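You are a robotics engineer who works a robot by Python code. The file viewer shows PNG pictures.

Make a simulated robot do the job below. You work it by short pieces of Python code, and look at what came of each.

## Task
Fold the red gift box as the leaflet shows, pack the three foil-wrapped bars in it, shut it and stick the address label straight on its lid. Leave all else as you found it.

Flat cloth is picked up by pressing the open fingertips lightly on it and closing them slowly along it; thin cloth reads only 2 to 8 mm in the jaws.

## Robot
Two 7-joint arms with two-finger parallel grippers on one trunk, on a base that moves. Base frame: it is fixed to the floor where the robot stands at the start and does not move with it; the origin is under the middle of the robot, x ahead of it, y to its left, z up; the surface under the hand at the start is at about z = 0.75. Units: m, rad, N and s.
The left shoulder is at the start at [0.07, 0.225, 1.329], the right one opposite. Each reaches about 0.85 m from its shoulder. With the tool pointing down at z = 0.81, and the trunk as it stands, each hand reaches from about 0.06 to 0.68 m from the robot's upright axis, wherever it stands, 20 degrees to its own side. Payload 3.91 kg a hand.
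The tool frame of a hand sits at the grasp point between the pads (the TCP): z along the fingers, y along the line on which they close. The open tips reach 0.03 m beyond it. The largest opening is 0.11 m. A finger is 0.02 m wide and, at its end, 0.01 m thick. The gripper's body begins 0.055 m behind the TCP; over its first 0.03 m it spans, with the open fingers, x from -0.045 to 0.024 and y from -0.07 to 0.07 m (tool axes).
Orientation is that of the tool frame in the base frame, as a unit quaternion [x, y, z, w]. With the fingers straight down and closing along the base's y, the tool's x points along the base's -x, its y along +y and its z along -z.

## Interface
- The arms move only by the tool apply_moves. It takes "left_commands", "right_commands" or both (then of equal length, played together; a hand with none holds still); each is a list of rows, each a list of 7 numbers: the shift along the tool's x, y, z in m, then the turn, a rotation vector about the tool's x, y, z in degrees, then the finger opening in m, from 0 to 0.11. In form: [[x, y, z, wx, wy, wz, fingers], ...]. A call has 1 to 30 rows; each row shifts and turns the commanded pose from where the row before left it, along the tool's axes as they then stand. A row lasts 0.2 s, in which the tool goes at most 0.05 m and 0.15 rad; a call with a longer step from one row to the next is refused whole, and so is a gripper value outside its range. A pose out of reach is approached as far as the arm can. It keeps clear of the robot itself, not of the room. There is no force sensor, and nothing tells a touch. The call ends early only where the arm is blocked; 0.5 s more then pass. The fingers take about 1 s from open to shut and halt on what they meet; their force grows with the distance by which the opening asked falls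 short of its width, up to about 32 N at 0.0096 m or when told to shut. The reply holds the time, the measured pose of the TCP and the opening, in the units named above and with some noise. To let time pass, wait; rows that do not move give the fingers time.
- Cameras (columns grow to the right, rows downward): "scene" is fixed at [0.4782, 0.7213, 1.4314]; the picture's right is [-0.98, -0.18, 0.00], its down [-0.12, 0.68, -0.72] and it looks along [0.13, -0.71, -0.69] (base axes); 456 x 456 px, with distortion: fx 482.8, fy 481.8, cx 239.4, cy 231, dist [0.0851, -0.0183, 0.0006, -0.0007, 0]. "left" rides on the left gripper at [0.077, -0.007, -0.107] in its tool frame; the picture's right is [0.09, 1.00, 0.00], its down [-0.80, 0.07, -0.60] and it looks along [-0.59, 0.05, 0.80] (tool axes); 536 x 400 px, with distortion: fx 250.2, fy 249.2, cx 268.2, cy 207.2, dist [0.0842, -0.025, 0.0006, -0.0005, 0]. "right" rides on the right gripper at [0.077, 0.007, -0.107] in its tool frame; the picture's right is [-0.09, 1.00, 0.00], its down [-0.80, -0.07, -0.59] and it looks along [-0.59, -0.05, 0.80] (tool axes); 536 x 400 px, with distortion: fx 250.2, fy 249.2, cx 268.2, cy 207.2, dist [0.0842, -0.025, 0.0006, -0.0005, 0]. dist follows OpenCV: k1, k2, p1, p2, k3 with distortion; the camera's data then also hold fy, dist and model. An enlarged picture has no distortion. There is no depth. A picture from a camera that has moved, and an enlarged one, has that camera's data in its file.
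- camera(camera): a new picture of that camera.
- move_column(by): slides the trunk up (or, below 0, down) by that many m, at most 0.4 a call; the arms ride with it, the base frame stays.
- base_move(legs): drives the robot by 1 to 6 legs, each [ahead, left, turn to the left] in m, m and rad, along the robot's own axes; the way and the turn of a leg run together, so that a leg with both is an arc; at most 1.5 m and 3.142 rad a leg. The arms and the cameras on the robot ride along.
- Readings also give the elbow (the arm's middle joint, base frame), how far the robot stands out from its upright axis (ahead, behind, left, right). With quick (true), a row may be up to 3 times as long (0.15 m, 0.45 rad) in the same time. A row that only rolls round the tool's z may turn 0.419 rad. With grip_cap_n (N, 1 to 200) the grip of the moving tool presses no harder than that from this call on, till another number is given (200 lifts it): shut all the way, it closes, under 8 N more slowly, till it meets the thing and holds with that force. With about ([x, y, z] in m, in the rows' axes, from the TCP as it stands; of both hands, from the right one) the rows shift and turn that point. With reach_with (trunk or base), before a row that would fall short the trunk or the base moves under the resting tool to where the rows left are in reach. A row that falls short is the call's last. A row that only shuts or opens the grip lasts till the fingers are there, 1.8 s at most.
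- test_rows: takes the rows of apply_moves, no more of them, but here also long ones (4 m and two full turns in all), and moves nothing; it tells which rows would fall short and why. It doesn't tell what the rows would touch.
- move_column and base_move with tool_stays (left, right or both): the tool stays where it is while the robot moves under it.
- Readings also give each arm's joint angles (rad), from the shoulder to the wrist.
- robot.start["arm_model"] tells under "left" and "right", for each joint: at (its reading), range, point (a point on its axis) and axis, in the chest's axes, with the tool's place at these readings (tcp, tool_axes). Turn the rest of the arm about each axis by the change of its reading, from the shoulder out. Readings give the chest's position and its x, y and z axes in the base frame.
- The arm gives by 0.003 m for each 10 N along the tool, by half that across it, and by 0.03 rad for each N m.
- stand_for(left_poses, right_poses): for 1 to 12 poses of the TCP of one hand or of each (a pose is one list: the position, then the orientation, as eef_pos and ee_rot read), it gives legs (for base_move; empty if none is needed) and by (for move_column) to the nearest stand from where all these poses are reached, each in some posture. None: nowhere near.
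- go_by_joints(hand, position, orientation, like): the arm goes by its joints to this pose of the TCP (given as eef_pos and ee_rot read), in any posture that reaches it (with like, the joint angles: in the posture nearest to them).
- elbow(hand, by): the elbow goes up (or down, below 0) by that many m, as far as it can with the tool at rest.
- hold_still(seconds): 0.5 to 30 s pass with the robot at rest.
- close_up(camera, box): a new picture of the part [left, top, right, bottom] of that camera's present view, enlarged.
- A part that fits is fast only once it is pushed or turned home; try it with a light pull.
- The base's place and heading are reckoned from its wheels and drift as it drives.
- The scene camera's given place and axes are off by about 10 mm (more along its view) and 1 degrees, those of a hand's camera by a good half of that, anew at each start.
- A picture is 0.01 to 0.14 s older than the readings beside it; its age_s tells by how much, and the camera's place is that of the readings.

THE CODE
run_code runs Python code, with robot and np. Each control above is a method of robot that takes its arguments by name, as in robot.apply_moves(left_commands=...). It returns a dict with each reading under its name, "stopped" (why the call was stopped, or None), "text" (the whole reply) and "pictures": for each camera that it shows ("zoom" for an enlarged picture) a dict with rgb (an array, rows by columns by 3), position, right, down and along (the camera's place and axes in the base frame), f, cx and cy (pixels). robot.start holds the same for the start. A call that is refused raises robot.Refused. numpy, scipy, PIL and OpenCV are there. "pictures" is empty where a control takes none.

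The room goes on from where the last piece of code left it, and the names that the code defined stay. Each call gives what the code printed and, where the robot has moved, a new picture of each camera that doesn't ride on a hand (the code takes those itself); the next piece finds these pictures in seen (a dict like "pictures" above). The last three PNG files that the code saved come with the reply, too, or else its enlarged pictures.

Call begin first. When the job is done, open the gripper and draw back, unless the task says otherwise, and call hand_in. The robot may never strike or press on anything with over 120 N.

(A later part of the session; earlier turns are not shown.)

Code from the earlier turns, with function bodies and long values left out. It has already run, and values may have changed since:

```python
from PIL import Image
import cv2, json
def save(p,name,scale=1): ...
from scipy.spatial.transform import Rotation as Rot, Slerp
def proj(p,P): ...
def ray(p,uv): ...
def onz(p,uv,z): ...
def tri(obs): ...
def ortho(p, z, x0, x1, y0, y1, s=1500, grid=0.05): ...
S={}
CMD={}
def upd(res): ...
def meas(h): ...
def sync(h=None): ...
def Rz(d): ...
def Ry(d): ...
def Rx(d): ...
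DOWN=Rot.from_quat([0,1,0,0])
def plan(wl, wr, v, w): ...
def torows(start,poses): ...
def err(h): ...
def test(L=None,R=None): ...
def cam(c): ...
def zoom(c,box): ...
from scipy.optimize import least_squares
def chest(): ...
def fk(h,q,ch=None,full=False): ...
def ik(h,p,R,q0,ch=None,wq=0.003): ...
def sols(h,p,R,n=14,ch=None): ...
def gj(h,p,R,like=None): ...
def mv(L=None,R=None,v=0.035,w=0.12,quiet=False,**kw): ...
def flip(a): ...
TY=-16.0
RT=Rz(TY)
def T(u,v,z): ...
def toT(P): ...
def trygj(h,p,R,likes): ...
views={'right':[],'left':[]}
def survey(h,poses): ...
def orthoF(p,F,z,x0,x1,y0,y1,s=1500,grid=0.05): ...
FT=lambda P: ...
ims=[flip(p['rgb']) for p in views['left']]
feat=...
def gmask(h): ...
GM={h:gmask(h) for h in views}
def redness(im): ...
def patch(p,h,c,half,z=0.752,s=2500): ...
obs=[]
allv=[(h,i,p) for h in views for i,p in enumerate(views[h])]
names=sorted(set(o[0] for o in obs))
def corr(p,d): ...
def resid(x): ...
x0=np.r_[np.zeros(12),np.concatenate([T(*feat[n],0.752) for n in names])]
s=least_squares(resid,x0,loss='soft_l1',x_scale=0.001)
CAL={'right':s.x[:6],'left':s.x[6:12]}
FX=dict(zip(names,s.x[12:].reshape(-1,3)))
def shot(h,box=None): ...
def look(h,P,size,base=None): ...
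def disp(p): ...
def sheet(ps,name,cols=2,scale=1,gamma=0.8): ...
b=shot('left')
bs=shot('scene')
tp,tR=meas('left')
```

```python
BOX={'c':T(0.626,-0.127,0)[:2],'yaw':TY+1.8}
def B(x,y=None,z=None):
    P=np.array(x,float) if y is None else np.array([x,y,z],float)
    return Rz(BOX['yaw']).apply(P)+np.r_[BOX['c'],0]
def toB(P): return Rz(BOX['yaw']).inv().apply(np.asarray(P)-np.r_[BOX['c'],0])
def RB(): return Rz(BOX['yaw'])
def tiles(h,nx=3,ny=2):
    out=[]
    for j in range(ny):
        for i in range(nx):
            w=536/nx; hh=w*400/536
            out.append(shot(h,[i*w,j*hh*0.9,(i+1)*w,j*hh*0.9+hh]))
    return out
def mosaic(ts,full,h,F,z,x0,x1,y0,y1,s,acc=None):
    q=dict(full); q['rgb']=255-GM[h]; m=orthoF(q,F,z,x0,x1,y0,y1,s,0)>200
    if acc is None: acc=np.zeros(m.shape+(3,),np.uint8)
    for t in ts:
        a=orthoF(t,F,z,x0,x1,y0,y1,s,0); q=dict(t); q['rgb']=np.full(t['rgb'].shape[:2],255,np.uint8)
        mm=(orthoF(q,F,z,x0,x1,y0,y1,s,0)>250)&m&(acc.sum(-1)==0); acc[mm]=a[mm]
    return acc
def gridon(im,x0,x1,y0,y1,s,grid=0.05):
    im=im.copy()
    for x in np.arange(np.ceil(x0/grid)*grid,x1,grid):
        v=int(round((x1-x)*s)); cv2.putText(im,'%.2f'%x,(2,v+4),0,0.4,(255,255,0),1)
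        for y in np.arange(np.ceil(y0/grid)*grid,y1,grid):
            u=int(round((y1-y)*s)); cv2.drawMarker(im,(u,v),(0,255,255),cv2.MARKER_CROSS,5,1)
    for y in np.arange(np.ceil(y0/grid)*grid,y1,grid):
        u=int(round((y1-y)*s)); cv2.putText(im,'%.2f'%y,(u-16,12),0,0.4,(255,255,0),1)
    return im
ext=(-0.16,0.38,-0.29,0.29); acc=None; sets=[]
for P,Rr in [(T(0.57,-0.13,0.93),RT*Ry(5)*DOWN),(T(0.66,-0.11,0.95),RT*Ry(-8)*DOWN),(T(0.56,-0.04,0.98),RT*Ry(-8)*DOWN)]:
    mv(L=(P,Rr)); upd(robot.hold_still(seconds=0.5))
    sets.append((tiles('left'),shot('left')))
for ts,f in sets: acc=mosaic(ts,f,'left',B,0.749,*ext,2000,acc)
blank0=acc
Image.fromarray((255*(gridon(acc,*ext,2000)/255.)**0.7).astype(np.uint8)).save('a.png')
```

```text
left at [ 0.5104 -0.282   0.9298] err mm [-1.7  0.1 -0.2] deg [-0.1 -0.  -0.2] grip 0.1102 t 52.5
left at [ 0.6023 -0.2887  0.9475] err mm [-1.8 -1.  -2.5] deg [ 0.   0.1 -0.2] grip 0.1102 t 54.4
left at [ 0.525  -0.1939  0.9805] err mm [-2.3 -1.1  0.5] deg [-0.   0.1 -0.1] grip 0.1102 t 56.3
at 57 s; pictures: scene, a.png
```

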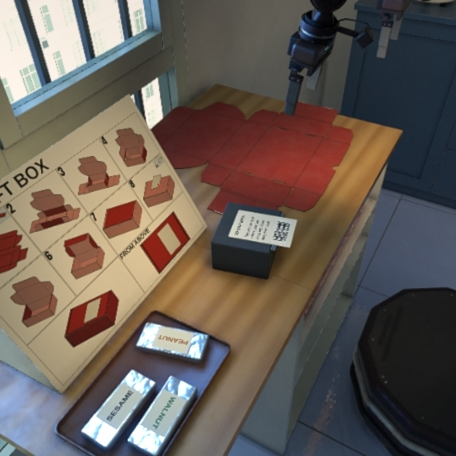

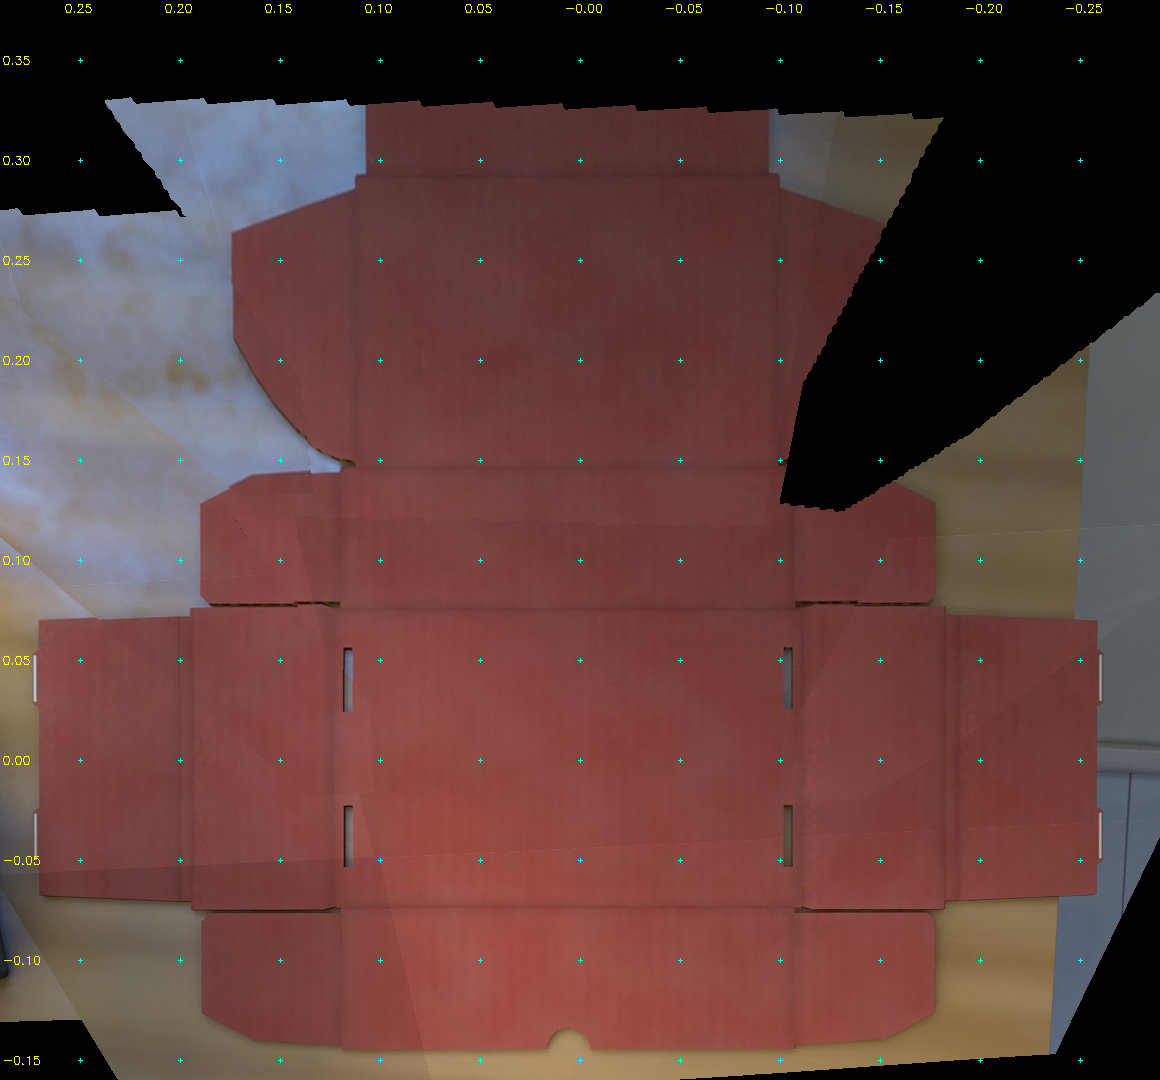

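```python
BOX['c']=B(0.001,0.006,0)[:2]; print(toT(np.r_[BOX['c'],0]))
sync()
mv(L=[(B(0,0,0.85),RB()*DOWN,0.08),(B(0,0,0.79),RB()*DOWN,0.08)])
print(S['left_joint angles'],S['trunk travel left (down, up)'])
for z in (0.786,0.784,0.782,0.781,0.780,0.779,0.778,0.777):
    mv(L=(B(0,0,z),None),quiet=True); print(z,toB(meas('left')[0]),err('left')[0])
```

```text
[ 0.6268 -0.121   0.    ]
left at [ 0.57   -0.2908  0.7886] err mm [ 0.8 -1.7 -1.4] deg [-0.  -0.1  0.2] grip 0.0802 t 61.5
[0.796, -0.251, -0.497, 0.312, -0.405, -1.082, 0.922] [-0.84, 0.1]
0.786 [0.0002 0.     0.7868] [ 0.2148 -0.0421  0.8   ]
0.784 [ 0.0003 -0.0004  0.7852] [ 0.2148 -0.4421  1.2   ]
0.782 [-0.0002 -0.0009  0.7837] [-0.3852 -0.8421  1.7   ]
0.781 [-0.0002 -0.0009  0.7837] [-0.3852 -0.8421  2.7   ]
0.78 [-0.0002 -0.0009  0.7837] [-0.3852 -0.8421  3.7   ]
0.779 [-0.0002 -0.0009  0.7836] [-0.3852 -0.8421  4.6   ]
0.778 [-0.0002 -0.0009  0.7836] [-0.3852 -0.8421  5.6   ]
0.777 [-0.0002 -0.0009  0.7836] [-0.3852 -0.8421  6.6   ]
at 65 s; pictures: scene
```

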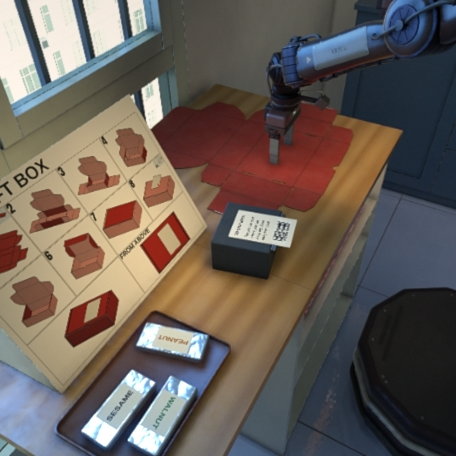

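```python
print(last['text'])
bs=shot('scene'); tp,tR=meas('left'); b=shot('left')
sheet([look('scene',tp-[0,0,0.02],76,bs),look('left',tp+tR.apply([0,0.045,0.03]),90,b),look('left',tp+tR.apply([0,-0.045,0.03]),90,b)],'a.png',3)
```

```text
time_s: 65.3
left_eef_pos: [0.5688, -0.2899, 0.7836]
left_ee_rot: [0.123, 0.992, 0.0, 0.001]
left_gripper_width: 0.0803
left_joint angles: [0.796, -0.264, -0.475, 0.281, -0.342, -1.068, 0.853]
left_elbow: [0.3483, -0.0703, 1.1559]
right_eef_pos: [0.3437, -0.5408, 0.9575]
right_ee_rot: [0.136, 0.991, 0.001, -0.002]
right_gripper_width: 0.1098
right_joint angles: [1.429, 1.143, -1.808, 1.857, -1.232, -0.159, 2.257]
right_elbow: [0.0981, -0.6522, 1.32]
left joints allow a turn about the tool's z of: [0.0, 0.0]
trunk travel left (down, up): [-0.84, 0.1]
robot x, y, heading: [0.0326, -0.1268, -0.279]
stands out: [0.614, 0.265, 0.29, 0.564]
chest position: [0.0371, -0.1263, 1.346]
chest axes: [[0.9608, -0.2773, -0.004], [0.2773, 0.9608, 0.0019], [0.0033, -0.003, 1.0]]
at 65 s; pictures: a.png
```

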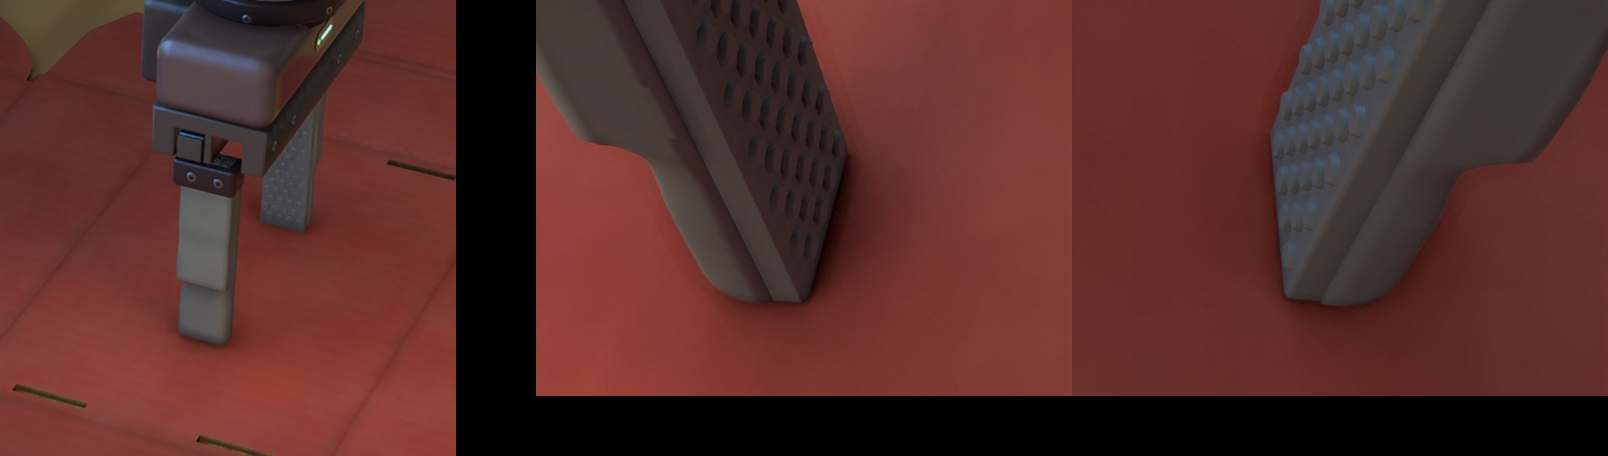

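```python
for z in (0.779,0.781,0.783,0.785,0.787,0.795):
    mv(L=(B(0,0,z),None),quiet=True); print(z,toB(meas('left')[0]),err('left')[0],S['chest position'])
```

```text
0.779 [ 0.0001 -0.0001  0.7841] [ 0.1148 -0.1421  5.1   ] [0.0374, -0.1263, 1.346]
0.781 [-0.0006  0.0006  0.7856] [-0.3852  0.7579  4.6   ] [0.0374, -0.1262, 1.346]
0.783 [ 0.0009 -0.0006  0.7879] [ 0.7148 -0.8421  4.9   ] [0.0373, -0.1261, 1.346]
0.785 [ 0.0002 -0.0009  0.7899] [ 0.0148 -0.9421  4.9   ] [0.0373, -0.1261, 1.346]
0.787 [ 0.0008 -0.0006  0.7924] [ 0.6148 -0.7421  5.4   ] [0.0373, -0.1261, 1.346]
0.795 [ 0.001  -0.0005  0.7991] [ 0.8148 -0.7421  4.1   ] [0.0374, -0.1262, 1.346]
at 70 s; pictures: scene
```

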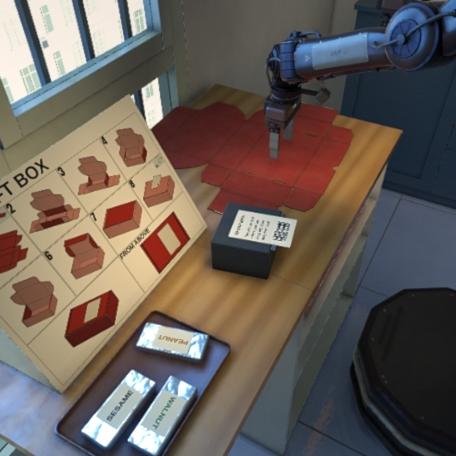

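```python
sync(); mv(L=(B(0,0,0.83),RB()*DOWN))
res=upd(robot.move_column(by=-0.10,tool_stays='both')); print(res['text']); sync()
mv(L=(B(0,0,0.79),RB()*DOWN))
for z in (0.786,0.784,0.782,0.781,0.780,0.779,0.778,0.777,0.776,0.778,0.780,0.782,0.784,0.79):
    mv(L=(B(0,0,z),None),quiet=True); print(z,toB(meas('left')[0]),err('left')[0])
```

```text
left at [ 0.5703 -0.2882  0.8309] err mm [1.1 0.9 0.9] deg [ 0.1 -0.1 -0.2] grip 0.0799 t 70.6
time_s: 72.2
left_eef_pos: [0.5689, -0.288, 0.8321]
left_ee_rot: [0.125, 0.992, 0.001, 0.001]
left_gripper_width: 0.0799
left_joint angles: [0.6, -0.206, -0.312, 0.932, -0.62, -1.555, 1.019]
left_elbow: [0.3193, -0.0423, 1.0474]
left hand out of reach, approached as far as the arm can: row 1
right_eef_pos: [0.3453, -0.5392, 0.9581]
right_ee_rot: [0.136, 0.991, 0.001, -0.002]
right_gripper_width: 0.1098
right_joint angles: [1.552, 1.192, -1.728, 1.95, -1.408, -0.073, 2.316]
right_elbow: [0.085, -0.6563, 1.2712]
trunk travel left (down, up): [-0.773, 0.167]
robot x, y, heading: [0.0326, -0.1268, -0.279]
stands out: [0.613, 0.265, 0.288, 0.569]
chest position: [0.0372, -0.1269, 1.2776]
chest axes: [[0.9608, -0.2773, -0.0041], [0.2773, 0.9608, 0.0017], [0.0035, -0.0028, 1.0]]
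left at [ 0.5688 -0.2894  0.7886] err mm [-0.4 -0.3 -1.4] deg [ 0.  -0.   0.2] grip 0.0799 t 73.6
0.786 [ 0.0019 -0.0013  0.7838] [ 1.5148 -1.7421 -2.2   ]
0.784 [ 0.0016 -0.0011  0.7829] [ 1.3148 -1.4421 -1.1   ]
0.782 [ 0.0016 -0.0011  0.7829] [ 1.3148 -1.4421  0.9   ]
0.781 [ 0.0016 -0.0011  0.7828] [ 1.3148 -1.4421  1.8   ]
0.78 [ 0.0016 -0.0011  0.7828] [ 1.3148 -1.4421  2.8   ]
0.779 [ 0.0016 -0.0011  0.7828] [ 1.3148 -1.4421  3.8   ]
0.778 [ 0.0016 -0.0011  0.7828] [ 1.3148 -1.4421  4.8   ]
0.777 [ 0.0016 -0.0011  0.7828] [ 1.3148 -1.4421  5.8   ]
0.776 [ 0.0016 -0.0011  0.7828] [ 1.3148 -1.4421  6.8   ]
0.778 [ 0.0017 -0.0012  0.7828] [ 1.3148 -1.5421  4.8   ]
0.78 [ 0.0017 -0.0011  0.7828] [ 1.4148 -1.5421  2.8   ]
0.782 [ 0.0017 -0.0011  0.7828] [ 1.4148 -1.5421  0.8   ]
0.784 [ 0.0017 -0.0011  0.7829] [ 1.4148 -1.5421 -1.1   ]
0.79 [ 0.0023 -0.001   0.789 ] [ 2.0148 -1.5421 -1.    ]
at 79 s; pictures: scene
```

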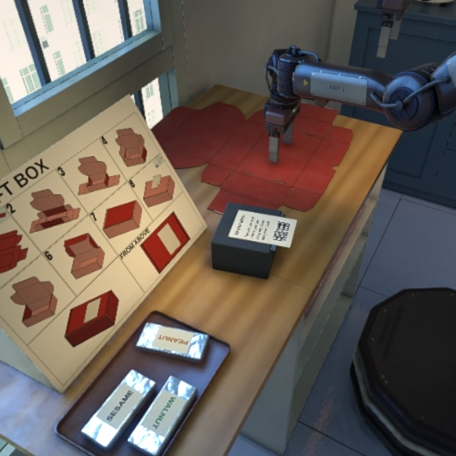

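```python
ZT=0.783
def rebias(h,e):
    CMD[h][0]=CMD[h][0]+np.array(e)/1000
rebias('left',[1.0,-1.0,-1.2])
mv(L=(B(0,0,ZT-0.003),RB()*DOWN),v=0.01)
mv(L=[(T(0.61,-0.145,ZT-0.003),RT*DOWN),(T(0.51,-0.18,ZT-0.003),RT*DOWN)],v=0.012)
mv(L=[(T(0.51,-0.18,0.84),RT*DOWN),(T(0.47,-0.16,0.96),RT*DOWN,0.11)])
upd(robot.hold_still(seconds=0.5))
BOX={'c':T(0.51,-0.18,0)[:2],'yaw':TY}
ext=(-0.2,0.25,-0.29,0.36)
p=shot('left'); Image.fromarray(orthoF(p,B,0.752,*ext,s=1800)).save('a.png'); print(S['left_joint angles'])
```

```text
left at [ 0.5689 -0.2904  0.7835] err mm [-0.3 -1.3  3.5] deg [-0.  -0.1  0.2] grip 0.0798 t 80.0
left at [ 0.4401 -0.3139  0.7836] err mm [-0.5 -0.3  3.6] deg [-0.2 -0.4 -0.1] grip 0.0798 t 83.5
STOPPED None ['left hand out of reach, approached as far as the arm can: row 6 (row 6: joint 5, 7 at its end (1 is at the shoulder); short by 0.023 m and 0.0 rad)']
left err [  5.009   -6.6486 -21.6   ] [ 0.0478  0.3403 -0.4384]
left at [ 0.4127 -0.29    0.9384] err mm [0. 0. 0.] deg [0. 0. 0.] grip 0.11 t 86.8
[1.44, 0.08, -1.66, 1.534, -1.466, -0.124, 3.018]
at 87 s; pictures: scene, a.png
```

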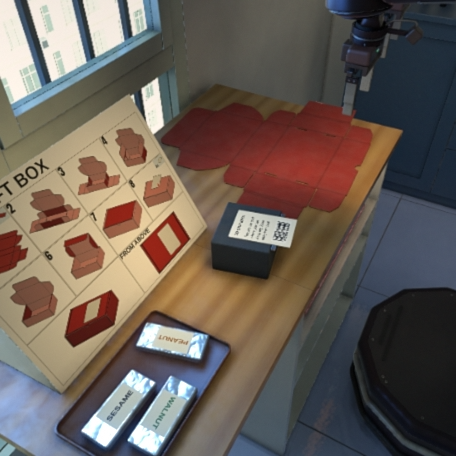

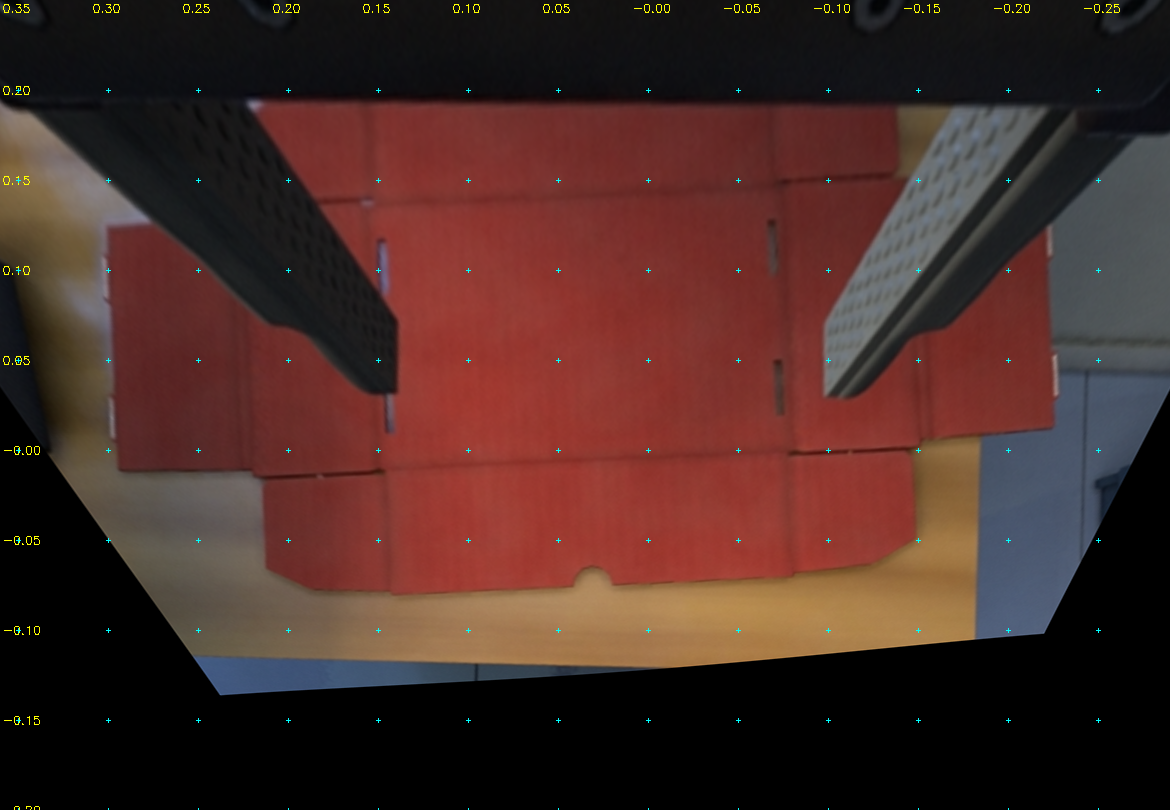

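```python
ZC=0.7515
def mir(p): return [(x,-y) for x,y in p]
eF=[(-0.0775,0.113),(-0.0775,0.180),(-0.081,0.1835),(-0.128,0.1835),(-0.141,0.157),(-0.144,0.113)]
eK=[(-x,y) for x,y in eF]
dfl=[(0.148,0.106),(0.151,0.118),(0.160,0.131),(0.182,0.151),(0.21,0.168),(0.262,0.168),(0.285,0.106)]
oL=[(-0.075,0.1165),(-0.075,0.188),(0.075,0.188),(0.075,0.1165)]
sL=[(-0.072,0.188),(-0.072,0.1945),(0.072,0.1945),(0.072,0.188)]
iL=[(-0.072,0.1945),(-0.069,0.2645),(-0.053,0.2645),(-0.052,0.2675),(-0.027,0.2675),(-0.026,0.2645),(0.026,0.2645),(0.027,0.2675),(0.052,0.2675),(0.053,0.2645),(0.069,0.2645),(0.072,0.1945)]
PAN={'base':(None,None,None,[(-0.075,-0.1165),(-0.075,0.1165),(0.075,0.1165),(0.075,-0.1165)]),
'F':('base',(-0.075,0),(0,1,0),[(-0.075,-0.113),(-0.146,-0.113),(-0.146,-0.011),(-0.139,-0.008),(-0.135,0),(-0.139,0.008),(-0.146,0.011),(-0.146,0.113),(-0.075,0.113)]),
'K':('base',(0.075,0),(0,-1,0),[(0.075,-0.113),(0.1455,-0.113),(0.1455,0.113),(0.075,0.113)]),
'eFL':('F',(0,0.113),(1,0,0),eF),'eFR':('F',(0,-0.113),(-1,0,0),mir(eF)),
'eKL':('K',(0,0.113),(1,0,0),eK),'eKR':('K',(0,-0.113),(-1,0,0),mir(eK)),
'lid':('K',(0.1455,0),(0,-1,0),[(0.1455,-0.106),(0.2915,-0.106),(0.2915,0.106),(0.1455,0.106)]),
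'dL':('lid',(0,0.106),(1,0,0),dfl),'dR':('lid',(0,-0.106),(-1,0,0),mir(dfl)),
'tuck':('lid',(0.2915,0),(0,-1,0),[(0.2915,-0.101),(0.335,-0.101),(0.349,-0.095),(0.355,-0.081),(0.355,0.081),(0.349,0.095),(0.335,0.101),(0.2915,0.101)]),
'oL':('base',(0,0.1165),(1,0,0),oL),'sL':('oL',(0,0.188),(1,0,0),sL),'iL':('sL',(0,0.1945),(1,0,0),iL),
'oR':('base',(0,-0.1165),(-1,0,0),mir(oL)),'sR':('oR',(0,-0.188),(-1,0,0),mir(sL)),'iR':('sR',(0,-0.1945),(-1,0,0),mir(iL))}
SLOTS=[[(sx*0.024,sy*0.108),(sx*0.055,sy*0.108),(sx*0.055,sy*0.112),(sx*0.024,sy*0.112)] for sx in(1,-1) for sy in(1,-1)]
ANG={k:0. for k in PAN}
def pp(name,xy,ang=None,off=0):
    # flat blank coords -> box frame
    ang=ang or ANG; xy=np.atleast_2d(np.array(xy,float)); P=np.c_[xy,np.full(len(xy),off)]
    while PAN[name][0]:
        par,h,a,_=PAN[name]; h=np.r_[h,0]
        P=Rot.from_rotvec(np.array(a)*np.radians(ang[name])).apply(P-h)+h; name=par
    return P+[0,0,ZC]
def dense(poly,closed=True,st=0.006):
    out=[];n=len(poly)
    for i in range(n if closed else n-1):
        a,b=np.array(poly[i]),np.array(poly[(i+1)%n]); k=max(1,int(np.linalg.norm(b-a)/st))
        out+=[a+(b-a)*j/k for j in range(k)]
    return np.array(out)
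def over(p,sc=1,ang=None,only=None):
    im=cv2.resize(p['rgb'],None,fx=sc,fy=sc,interpolation=cv2.INTER_CUBIC)
    pol=[(k,v[3]) for k,v in PAN.items() if not only or k in only]+[('base',s_) for s_ in SLOTS]
    for k,poly in pol:
        X=B(pp(k,dense(poly,st=0.004),ang)); ok=(X-p['position'])@p['along']>0.02
        for u in (proj(p,X[ok])+0.5)*sc-0.5:
            if abs(u).max()<5000: cv2.circle(im,(int(round(u[0])),int(round(u[1]))),0,(0,255,255),1)
    return im if p['cam']=='scene' else flip(im)
def setbox(dx,dy,dyaw=0):
    BOX['c']=B(dx,dy,0)[:2]; BOX['yaw']+=dyaw
setbox(0.070,0.0365,2.3)
def orthov(ps,ext,s,z=ZC,wire=True):
    acc=None
    if isinstance(ps,dict): acc=orthoF(ps,B,z,*ext,s,0)
    else: acc=mosaic(ps[0],ps[1],ps[1]['cam'],B,z,*ext,s)
    acc=(255*(acc/255.)**0.75).astype(np.uint8)
    if wire:
        for k,poly in [(k,v[3]) for k,v in PAN.items()]+[('base',s_) for s_ in SLOTS]:
            for X in pp(k,dense(poly,st=0.004)):
                if abs(X[2]-z)<0.003: cv2.circle(acc,(int(round((ext[3]-X[1])*s-.5)),int(round((ext[1]-X[0])*s-.5))),0,(0,255,0),1)
    return gridon(acc,*ext,s)
ext=(-0.17,0.12,-0.28,0.28)
Image.fromarray(orthov((tiles('left'),shot('left')),ext,2500)).save('a.png')
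bs=shot('scene'); zs=look('scene',B(0.08,0,0.75),230,bs); Image.fromarray(over(zs,2)).save('b.png')
```

```text
at 87 s; pictures: a.png, b.png
```

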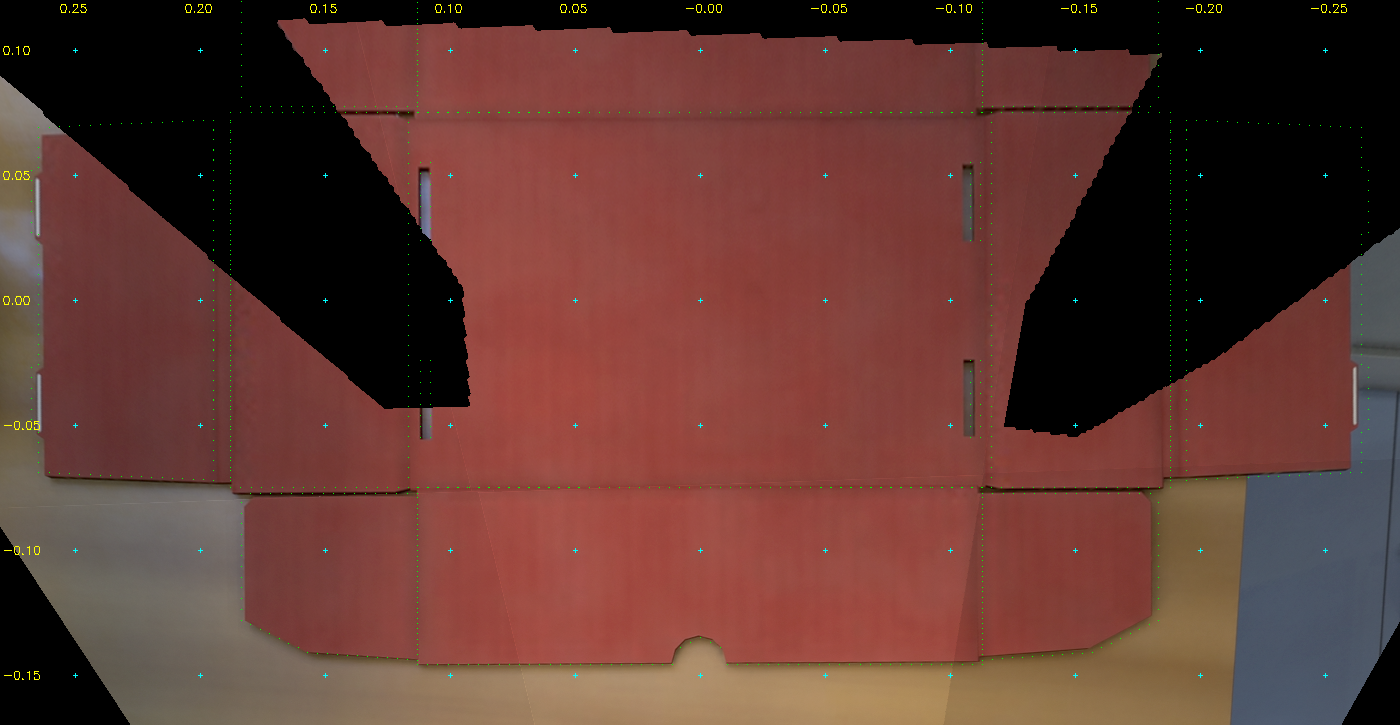

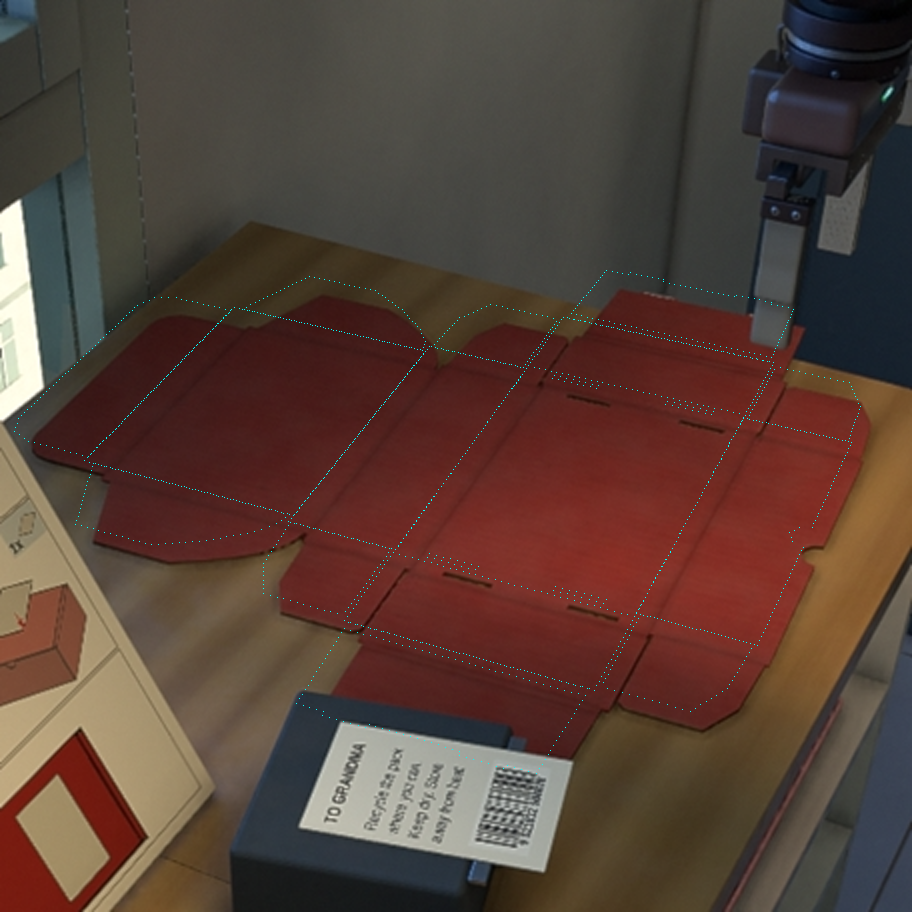

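```python
k=0.989
PAN={n:(v[0],None if v[1] is None else tuple(np.array(v[1])*k),v[2],[tuple(np.array(q)*k) for q in v[3]]) for n,v in PAN.items()}
SLOTS=[[tuple(np.array(q)*k) for q in s_] for s_ in SLOTS]
setbox(-0.001,0.001,0.1)
pts=[((0.0395,-0.110),(588,401)),((-0.0395,-0.110),(702,426)),((0.0395,0.110),(467,580)),((-0.0395,0.110),(592,613)),((-0.128,0.1835),(703,728)),((0.128,0.1835),(280,610)),((0.262,0.168),(94,541)),((0.262,-0.168),(324,296)),((0.069,-0.2645),(622,290)),((-0.146,-0.113),(863,459)),((-0.146,0.113),(768,665))]
tp,tR=meas('left')
X=np.array([B(a[0]*k,a[1]*k,ZC) for a,_ in pts]+[tp+tR.apply([0,0.061,0.031])]); U=np.array([u for _,u in pts]+[(770,346)])/2-0.25
def f(d): return np.r_[(proj(corr(zs['raw'],d),X)-U).ravel()/0.7,d/np.array([.012]*3+[.015]*3)]
s=least_squares(f,np.zeros(6)); print(s.x,np.round(s.fun*0.7,1)); CAL['scene']=s.x
zs=look('scene',B(0.08,0,0.75),230); Image.fromarray(over(zs,2)).save('b.png')
def ori(yaw=0,tilt=0,roll=0): return RB()*Rz(yaw)*Ry(-tilt)*Rz(roll)*DOWN
def tcp(tip,R,off=(0,0,0.0315)): return B(tip)-R.apply(off)
for h,tip,R in (('left',(0.04,0.02,ZC+0.006),ori(-90,35)),('left',(0.04,0.02,ZC+0.006),ori(-70,35)),('right',(-0.156,0,0.75),ori(0,0)),('right',(-0.156,0,0.75),ori(90,0))):
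    print(h); 
    for s_ in sols(h,tcp(tip,R),R,n=8)[:3]: print(round(s_[0],2),s_[1],toT(s_[2]))
```

```text
[-0.0012 -0.0072 -0.0002  0.0027 -0.0048 -0.0054] [ 0.3 -0.1 -0.   0.6  0.2 -0.2  0.4  0.2 -0.3  0.9  0.3  0.4  0.3 -0.   0.5 -0.8 -1.  -0.4 -0.1  1.6  0.5 -0.5 -1.1 -1.6 -0.1 -0.4 -0.   0.1 -0.2 -0.3]
left
0.61 [ 1.2026  0.2764 -1.9516  0.9598 -0.5247  0.3882  0.8707] [0.4058 0.1794 1.1659]
0.34 [ 0.7514  0.1408 -0.7033  0.7105 -1.1228 -0.3435 -0.0037] [0.3496 0.1449 1.0704]
0.33 [ 0.7287  0.1202 -0.6198  0.7021 -1.1338 -0.4108 -0.0541] [0.3458 0.1401 1.066 ]
left
0.81 [ 1.079   0.4092 -1.7432  1.1803 -0.5077  0.0125  1.0562] [0.3825 0.2168 1.1418]
0.56 [ 0.5335  0.2314 -0.6634  1.0827 -0.91   -0.4955  0.3051] [0.298  0.1725 1.0326]
0.37 [ 1.3114  0.322  -2.1917  1.2125 -0.2314  0.1144  1.3938] [0.4116 0.1949 1.193 ]
right
0.4 [-0.0981  0.0718 -0.5948  1.7293  0.1134 -1.6084  0.4414] [ 0.1207 -0.3444  0.978 ]
0.4 [-0.0925  0.0756 -0.6176  1.7269  0.2042 -1.6087  0.3738] [ 0.1222 -0.3452  0.978 ]
0.4 [-0.0784  0.0794 -0.6591  1.7183  0.3737 -1.6107  0.2457] [ 0.1259 -0.3456  0.9779]
right
0.4 [-0.1065  0.0446 -0.4937  1.7227 -0.3021 -1.6098 -0.8172] [ 0.1192 -0.3379  0.9779]
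0.39 [-0.066   0.0802 -0.6878  1.7093  0.4904 -1.6125 -1.4131] [ 0.1293 -0.3454  0.9778]
0.39 [-0.0845  0.0023 -0.4007  1.685  -0.7119 -1.6182 -0.5036] [ 0.1267 -0.3269  0.9777]
at 87 s; pictures: b.png
```

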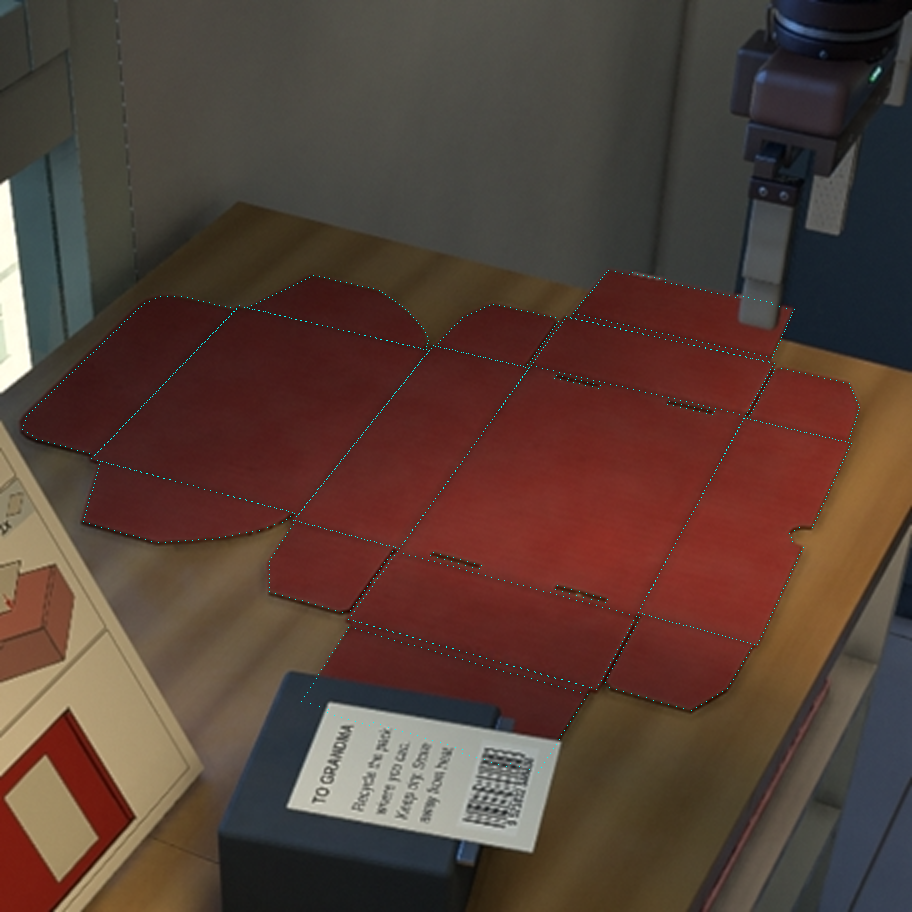

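```python
HOLD=(0.01,0,0.0315)
RL=ori(-90,35)
ok=mv(L=[(B(0.0,0.03,0.92),ori(-45,15),0.06),(tcp((0.02,-0.02,ZC+0.03),RL,HOLD),RL,0.06)])
print(S['left_joint angles'])
RR=ori(0,0)
test(R=[(B(-0.17,-0.025,0.92),RR,0),(B(-0.165,-0.025,0.79),RR,0)])
```

```text
left at [ 0.5346 -0.3112  0.8146] err mm [ 0.3 -0.1  1.6] deg [-0.2 -0.3  0.2] grip 0.0604 t 90.8
[1.351, 0.236, -2.131, 1.157, -0.374, 0.318, 1.134]
right hand would fall short: row 1 (row 1: joint 5, 7 at its end (1 is at the shoulder); short by 0.012 m and 0.0 rad; another posture of the arm reaches the last pose; with reach_with the robot looks for a place from which the rows are in reach)
at 91 s; pictures: scene
```

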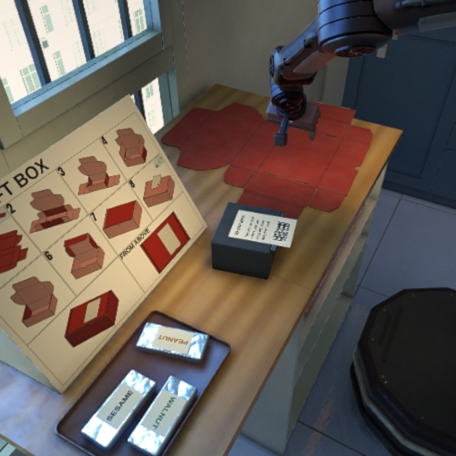

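```python
def probe(h,d,step=0.001,n=12,pre=0.0,tol=0.35):
    # step along d until the measured pose stops following
    d=np.array(d,float); d/=np.linalg.norm(d); key='L' if h=='left' else 'R'
    prev=meas(h)[0]; still=0; log=[]
    for i in range(n):
        mv(**{key:(CMD[h][0]+d*step,None)},quiet=True)
        cur=meas(h)[0]; a=(cur-prev)@d; prev=cur; log.append(round(a*1000,1))
        still=still+1 if abs(a)<step*tol*0.5 else 0
        if still>=2: break
    over_=(CMD[h][0]-cur)@d
    print(h,'probe',log,'over',round(over_*1000,1),'tcpB',toB(cur))
    return still>=2
mv(L=(tcp((0.02,-0.02,ZC+0.004),RL,HOLD),RL),v=0.015)
probe('left',(0,0,-1),0.0015)
print('tip',toB(meas('left')[0]+meas('left')[1].apply(HOLD)))
RR=RB()*Ry(-3)*Rz(90)*Ry(-15)*DOWN
PAD=(0.01,0.03,0.0315)
mv(R=[(B(-0.13,-0.18,0.92),ori(45,10),0.06),(tcp((-0.152,-0.045,0.79),RR,PAD),RR,0.06),(tcp((-0.152,-0.045,0.755),RR,PAD),RR,0.06)])
probe('right',(0,0,-1),0.001)
print('tip',toB(meas('right')[0]+meas('right')[1].apply(PAD)),S['right_joint angles'])
def pics(pts,name='a.png',cols=3,wire=False,scale=1):
    bs={}; out=[]
    for h,P,sz in pts:
        if h not in bs: bs[h]=shot(h)
        p=bs[h] if sz is None else look(h,B(P),sz,bs[h]); out.append(p)
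    globals()['PP']=out
    sheet([over(p) if wire else p for p in out],name,cols,scale)
pics([('scene',(-0.14,-0.04,0.76),76),('right',(-0.146,-0.045,0.75),90),('left',(-0.146,-0.045,0.75),120)])
```

```text
left at [ 0.5349 -0.3106  0.7884] err mm [0.6 0.5 1.4] deg [-0.2 -0.3  0.2] grip 0.0604 t 91.7
left probe [np.float64(0.6), np.float64(2.2), np.float64(1.7), np.float64(0.2), np.float64(0.1)] over 4.1 tcpB [ 0.0212 -0.0079  0.7836]
tip [ 0.0213 -0.0179  0.7521]
right at [ 0.3903 -0.3099  0.7878] err mm [ 3.6 -0.1 -1.7] deg [-0.  -0.2 -0.3] grip 0.0598 t 98.1
right probe [np.float64(0.4), np.float64(0.1), np.float64(0.6), np.float64(1.9), np.float64(-0.7), np.float64(1.3), np.float64(0.3), np.float64(0.1), np.float64(0.0)] over 3.3 tcpB [-0.1212 -0.0427  0.7838]
tip [-0.1494 -0.0439  0.7492] [1.258, 0.614, -2.014, 1.726, -0.721, -0.243, 0.948]
at 102 s; pictures: scene, a.png
```

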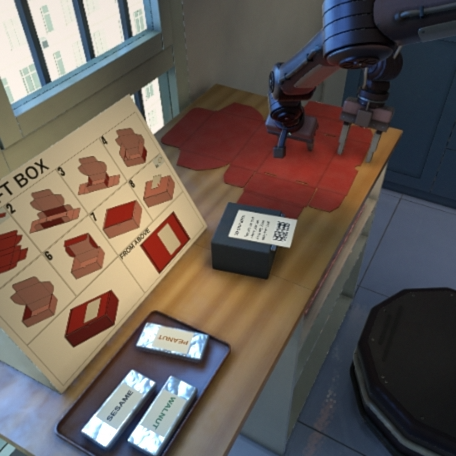

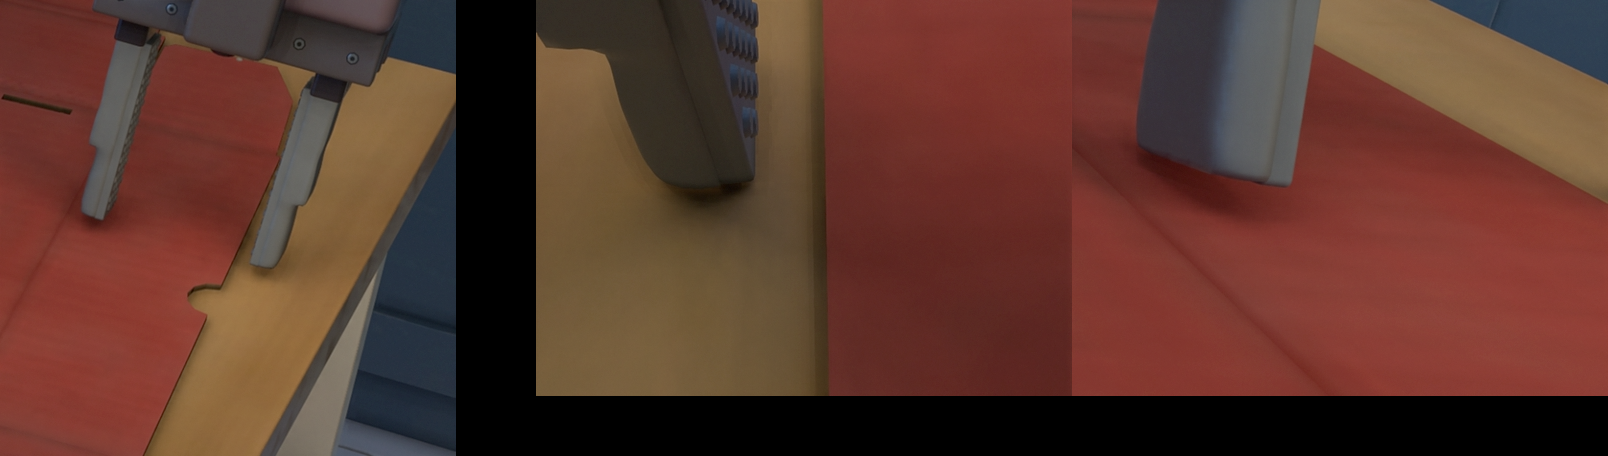

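```python
def tipB(h,off): p,R=meas(h); return toB(p+R.apply(off))
def rel(h,d,**kw):
    return mv(**{('L' if h=='left' else 'R'):(CMD[h][0]+RB().apply(d),None)},**kw)
rel('right',(0,0,0.0035))
print(tipB('right',PAD))
for i in range(6):
    rel('right',(0.0015,0,0),quiet=True); print(tipB('right',PAD),RB().inv().apply(err('right')[0]),tipB('left',HOLD))
pics([('scene',(-0.14,-0.04,0.76),76),('right',(-0.146,-0.045,0.75),90)])
```

```text
right at [ 0.3873 -0.3098  0.7838] err mm [ 0.6 -0.  -0.2] deg [ 0.  -0.2 -0.4] grip 0.0598 t 103.2
[-0.1513 -0.0447  0.7492]
[-0.1496 -0.0432  0.7502] [0.7814 1.5531 0.7603] [ 0.0214 -0.0181  0.752 ]
[-0.1482 -0.0441  0.7485] [ 0.73    0.6689 -0.9397] [ 0.0214 -0.0181  0.752 ]
[-0.1455 -0.0438  0.7495] [1.9248 1.0122 0.0603] [ 0.0214 -0.0181  0.752 ]
[-0.1465 -0.0438  0.7488] [-0.5942  0.9714 -0.6397] [ 0.0214 -0.0181  0.752 ]
[-0.144  -0.0437  0.7495] [0.4533 1.0733 0.0603] [ 0.0214 -0.0181  0.752 ]
[-0.1435 -0.0437  0.749 ] [-0.5137  0.9965 -0.4397] [ 0.0214 -0.0181  0.7521]
at 106 s; pictures: scene, a.png
```

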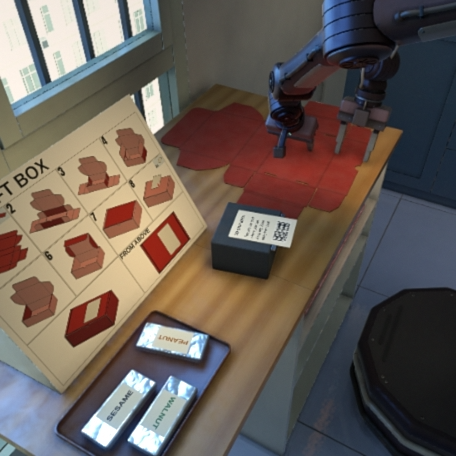

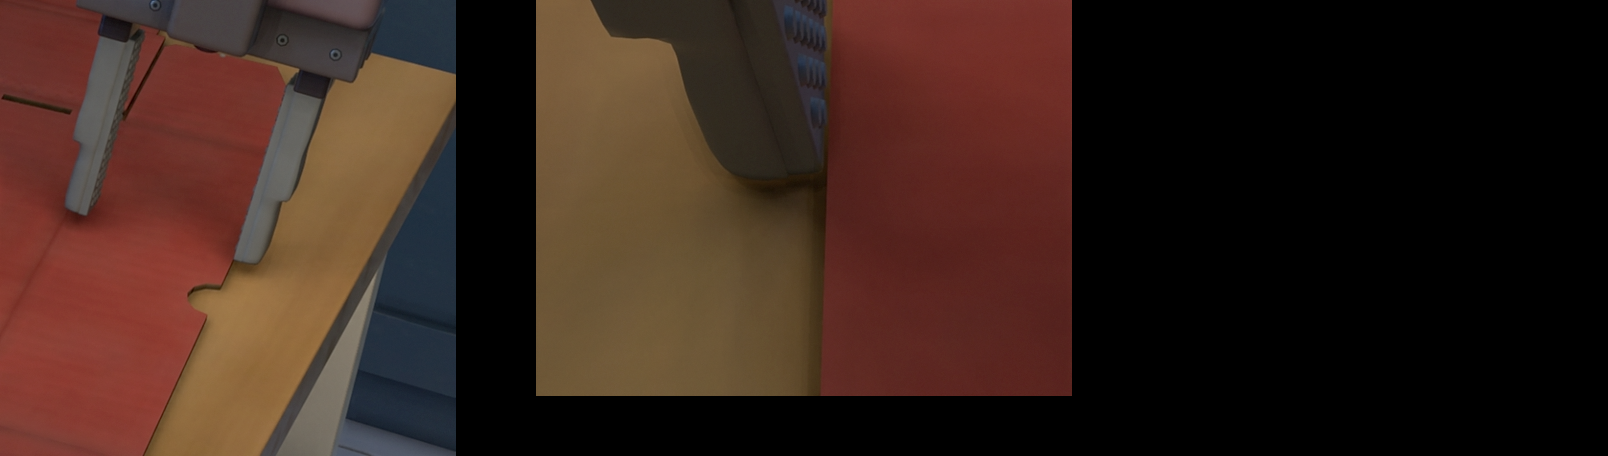

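```python
rel('right',(0.0015,0,0)); print(tipB('right',PAD))
p0=CMD['right'][0].copy(); r_=0.0702
def arcF(ph): return p0+RB().apply([r_*(1-np.cos(np.radians(ph))),0,r_*np.sin(np.radians(ph))])
mv(R=[(arcF(a),None) for a in np.arange(2.5,25.1,2.5)])
print(tipB('right',PAD))
pics([('scene',(-0.1,-0.0,0.76),150),('right',(-0.138,-0.045,0.78),120),('left',(-0.13,-0.045,0.75),None)])
```

```text
right at [ 0.3961 -0.3114  0.7833] err mm [-0.8  0.8 -0.7] deg [-0.1  0.1 -0.2] grip 0.0605 t 106.8
[-0.1425 -0.0443  0.7488]
right at [ 0.4042 -0.3132  0.8129] err mm [ 0.9  0.6 -0.8] deg [ 0.  -0.2 -0.4] grip 0.06 t 109.3
[-0.1341 -0.044   0.7783]
at 109 s; pictures: scene, a.png
```

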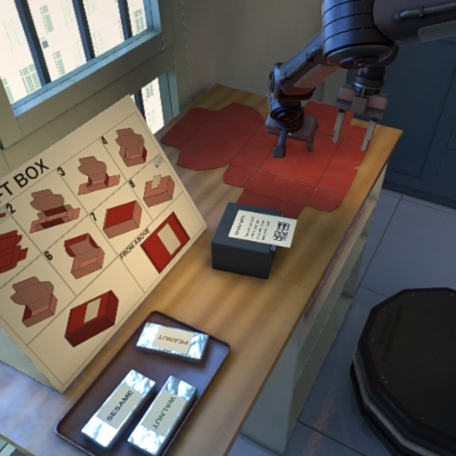

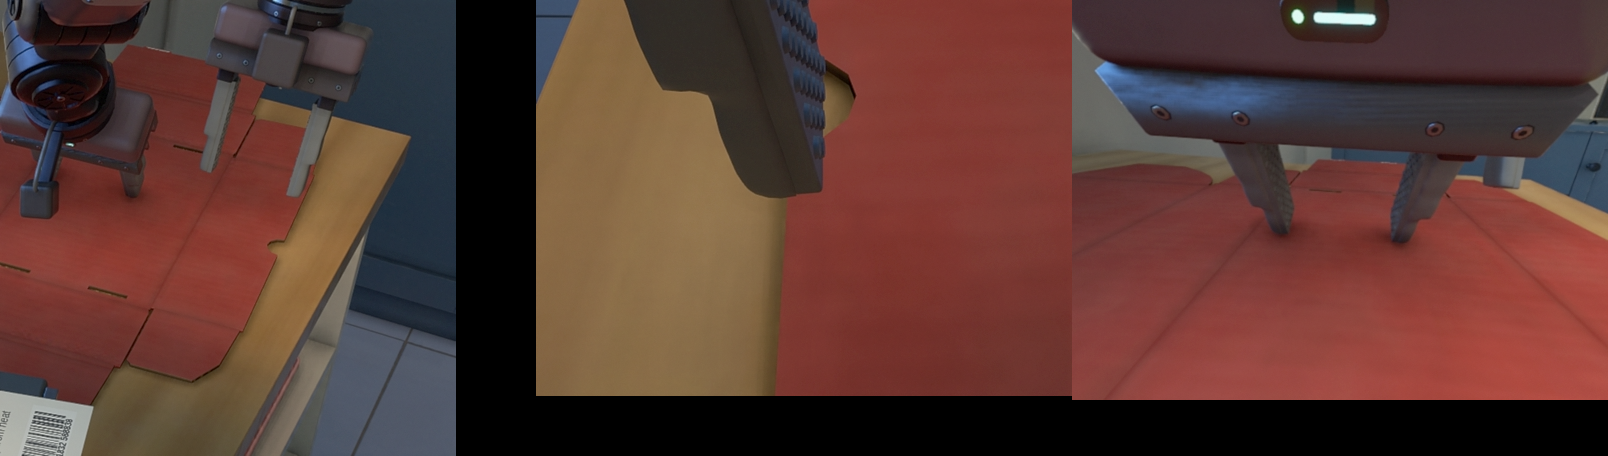

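```python
mv(R=[(tcp((-0.15,-0.10,0.85),RR,PAD),RR),(B(-0.15,-0.22,0.9),ori(45,10))])
p0=CMD['left'][0].copy()
mv(L=(p0+T(-0.04,0,0),None),v=0.006)
pics([('scene',(-0.05,-0.0,0.76),200),('left',(-0.13,-0.045,0.75),None),('right',(0,0,0),None)],wire=True)
```

```text
right at [ 0.3193 -0.4764  0.8982] err mm [-0.4 -1.2 -1.8] deg [ 0.2 -0.2  0.1] grip 0.06 t 111.9
left at [ 0.4996 -0.3011  0.7823] err mm [ 3.7 -1.   2.8] deg [-0.3 -0.2  0.3] grip 0.0597 t 113.6
at 114 s; pictures: scene, a.png
```

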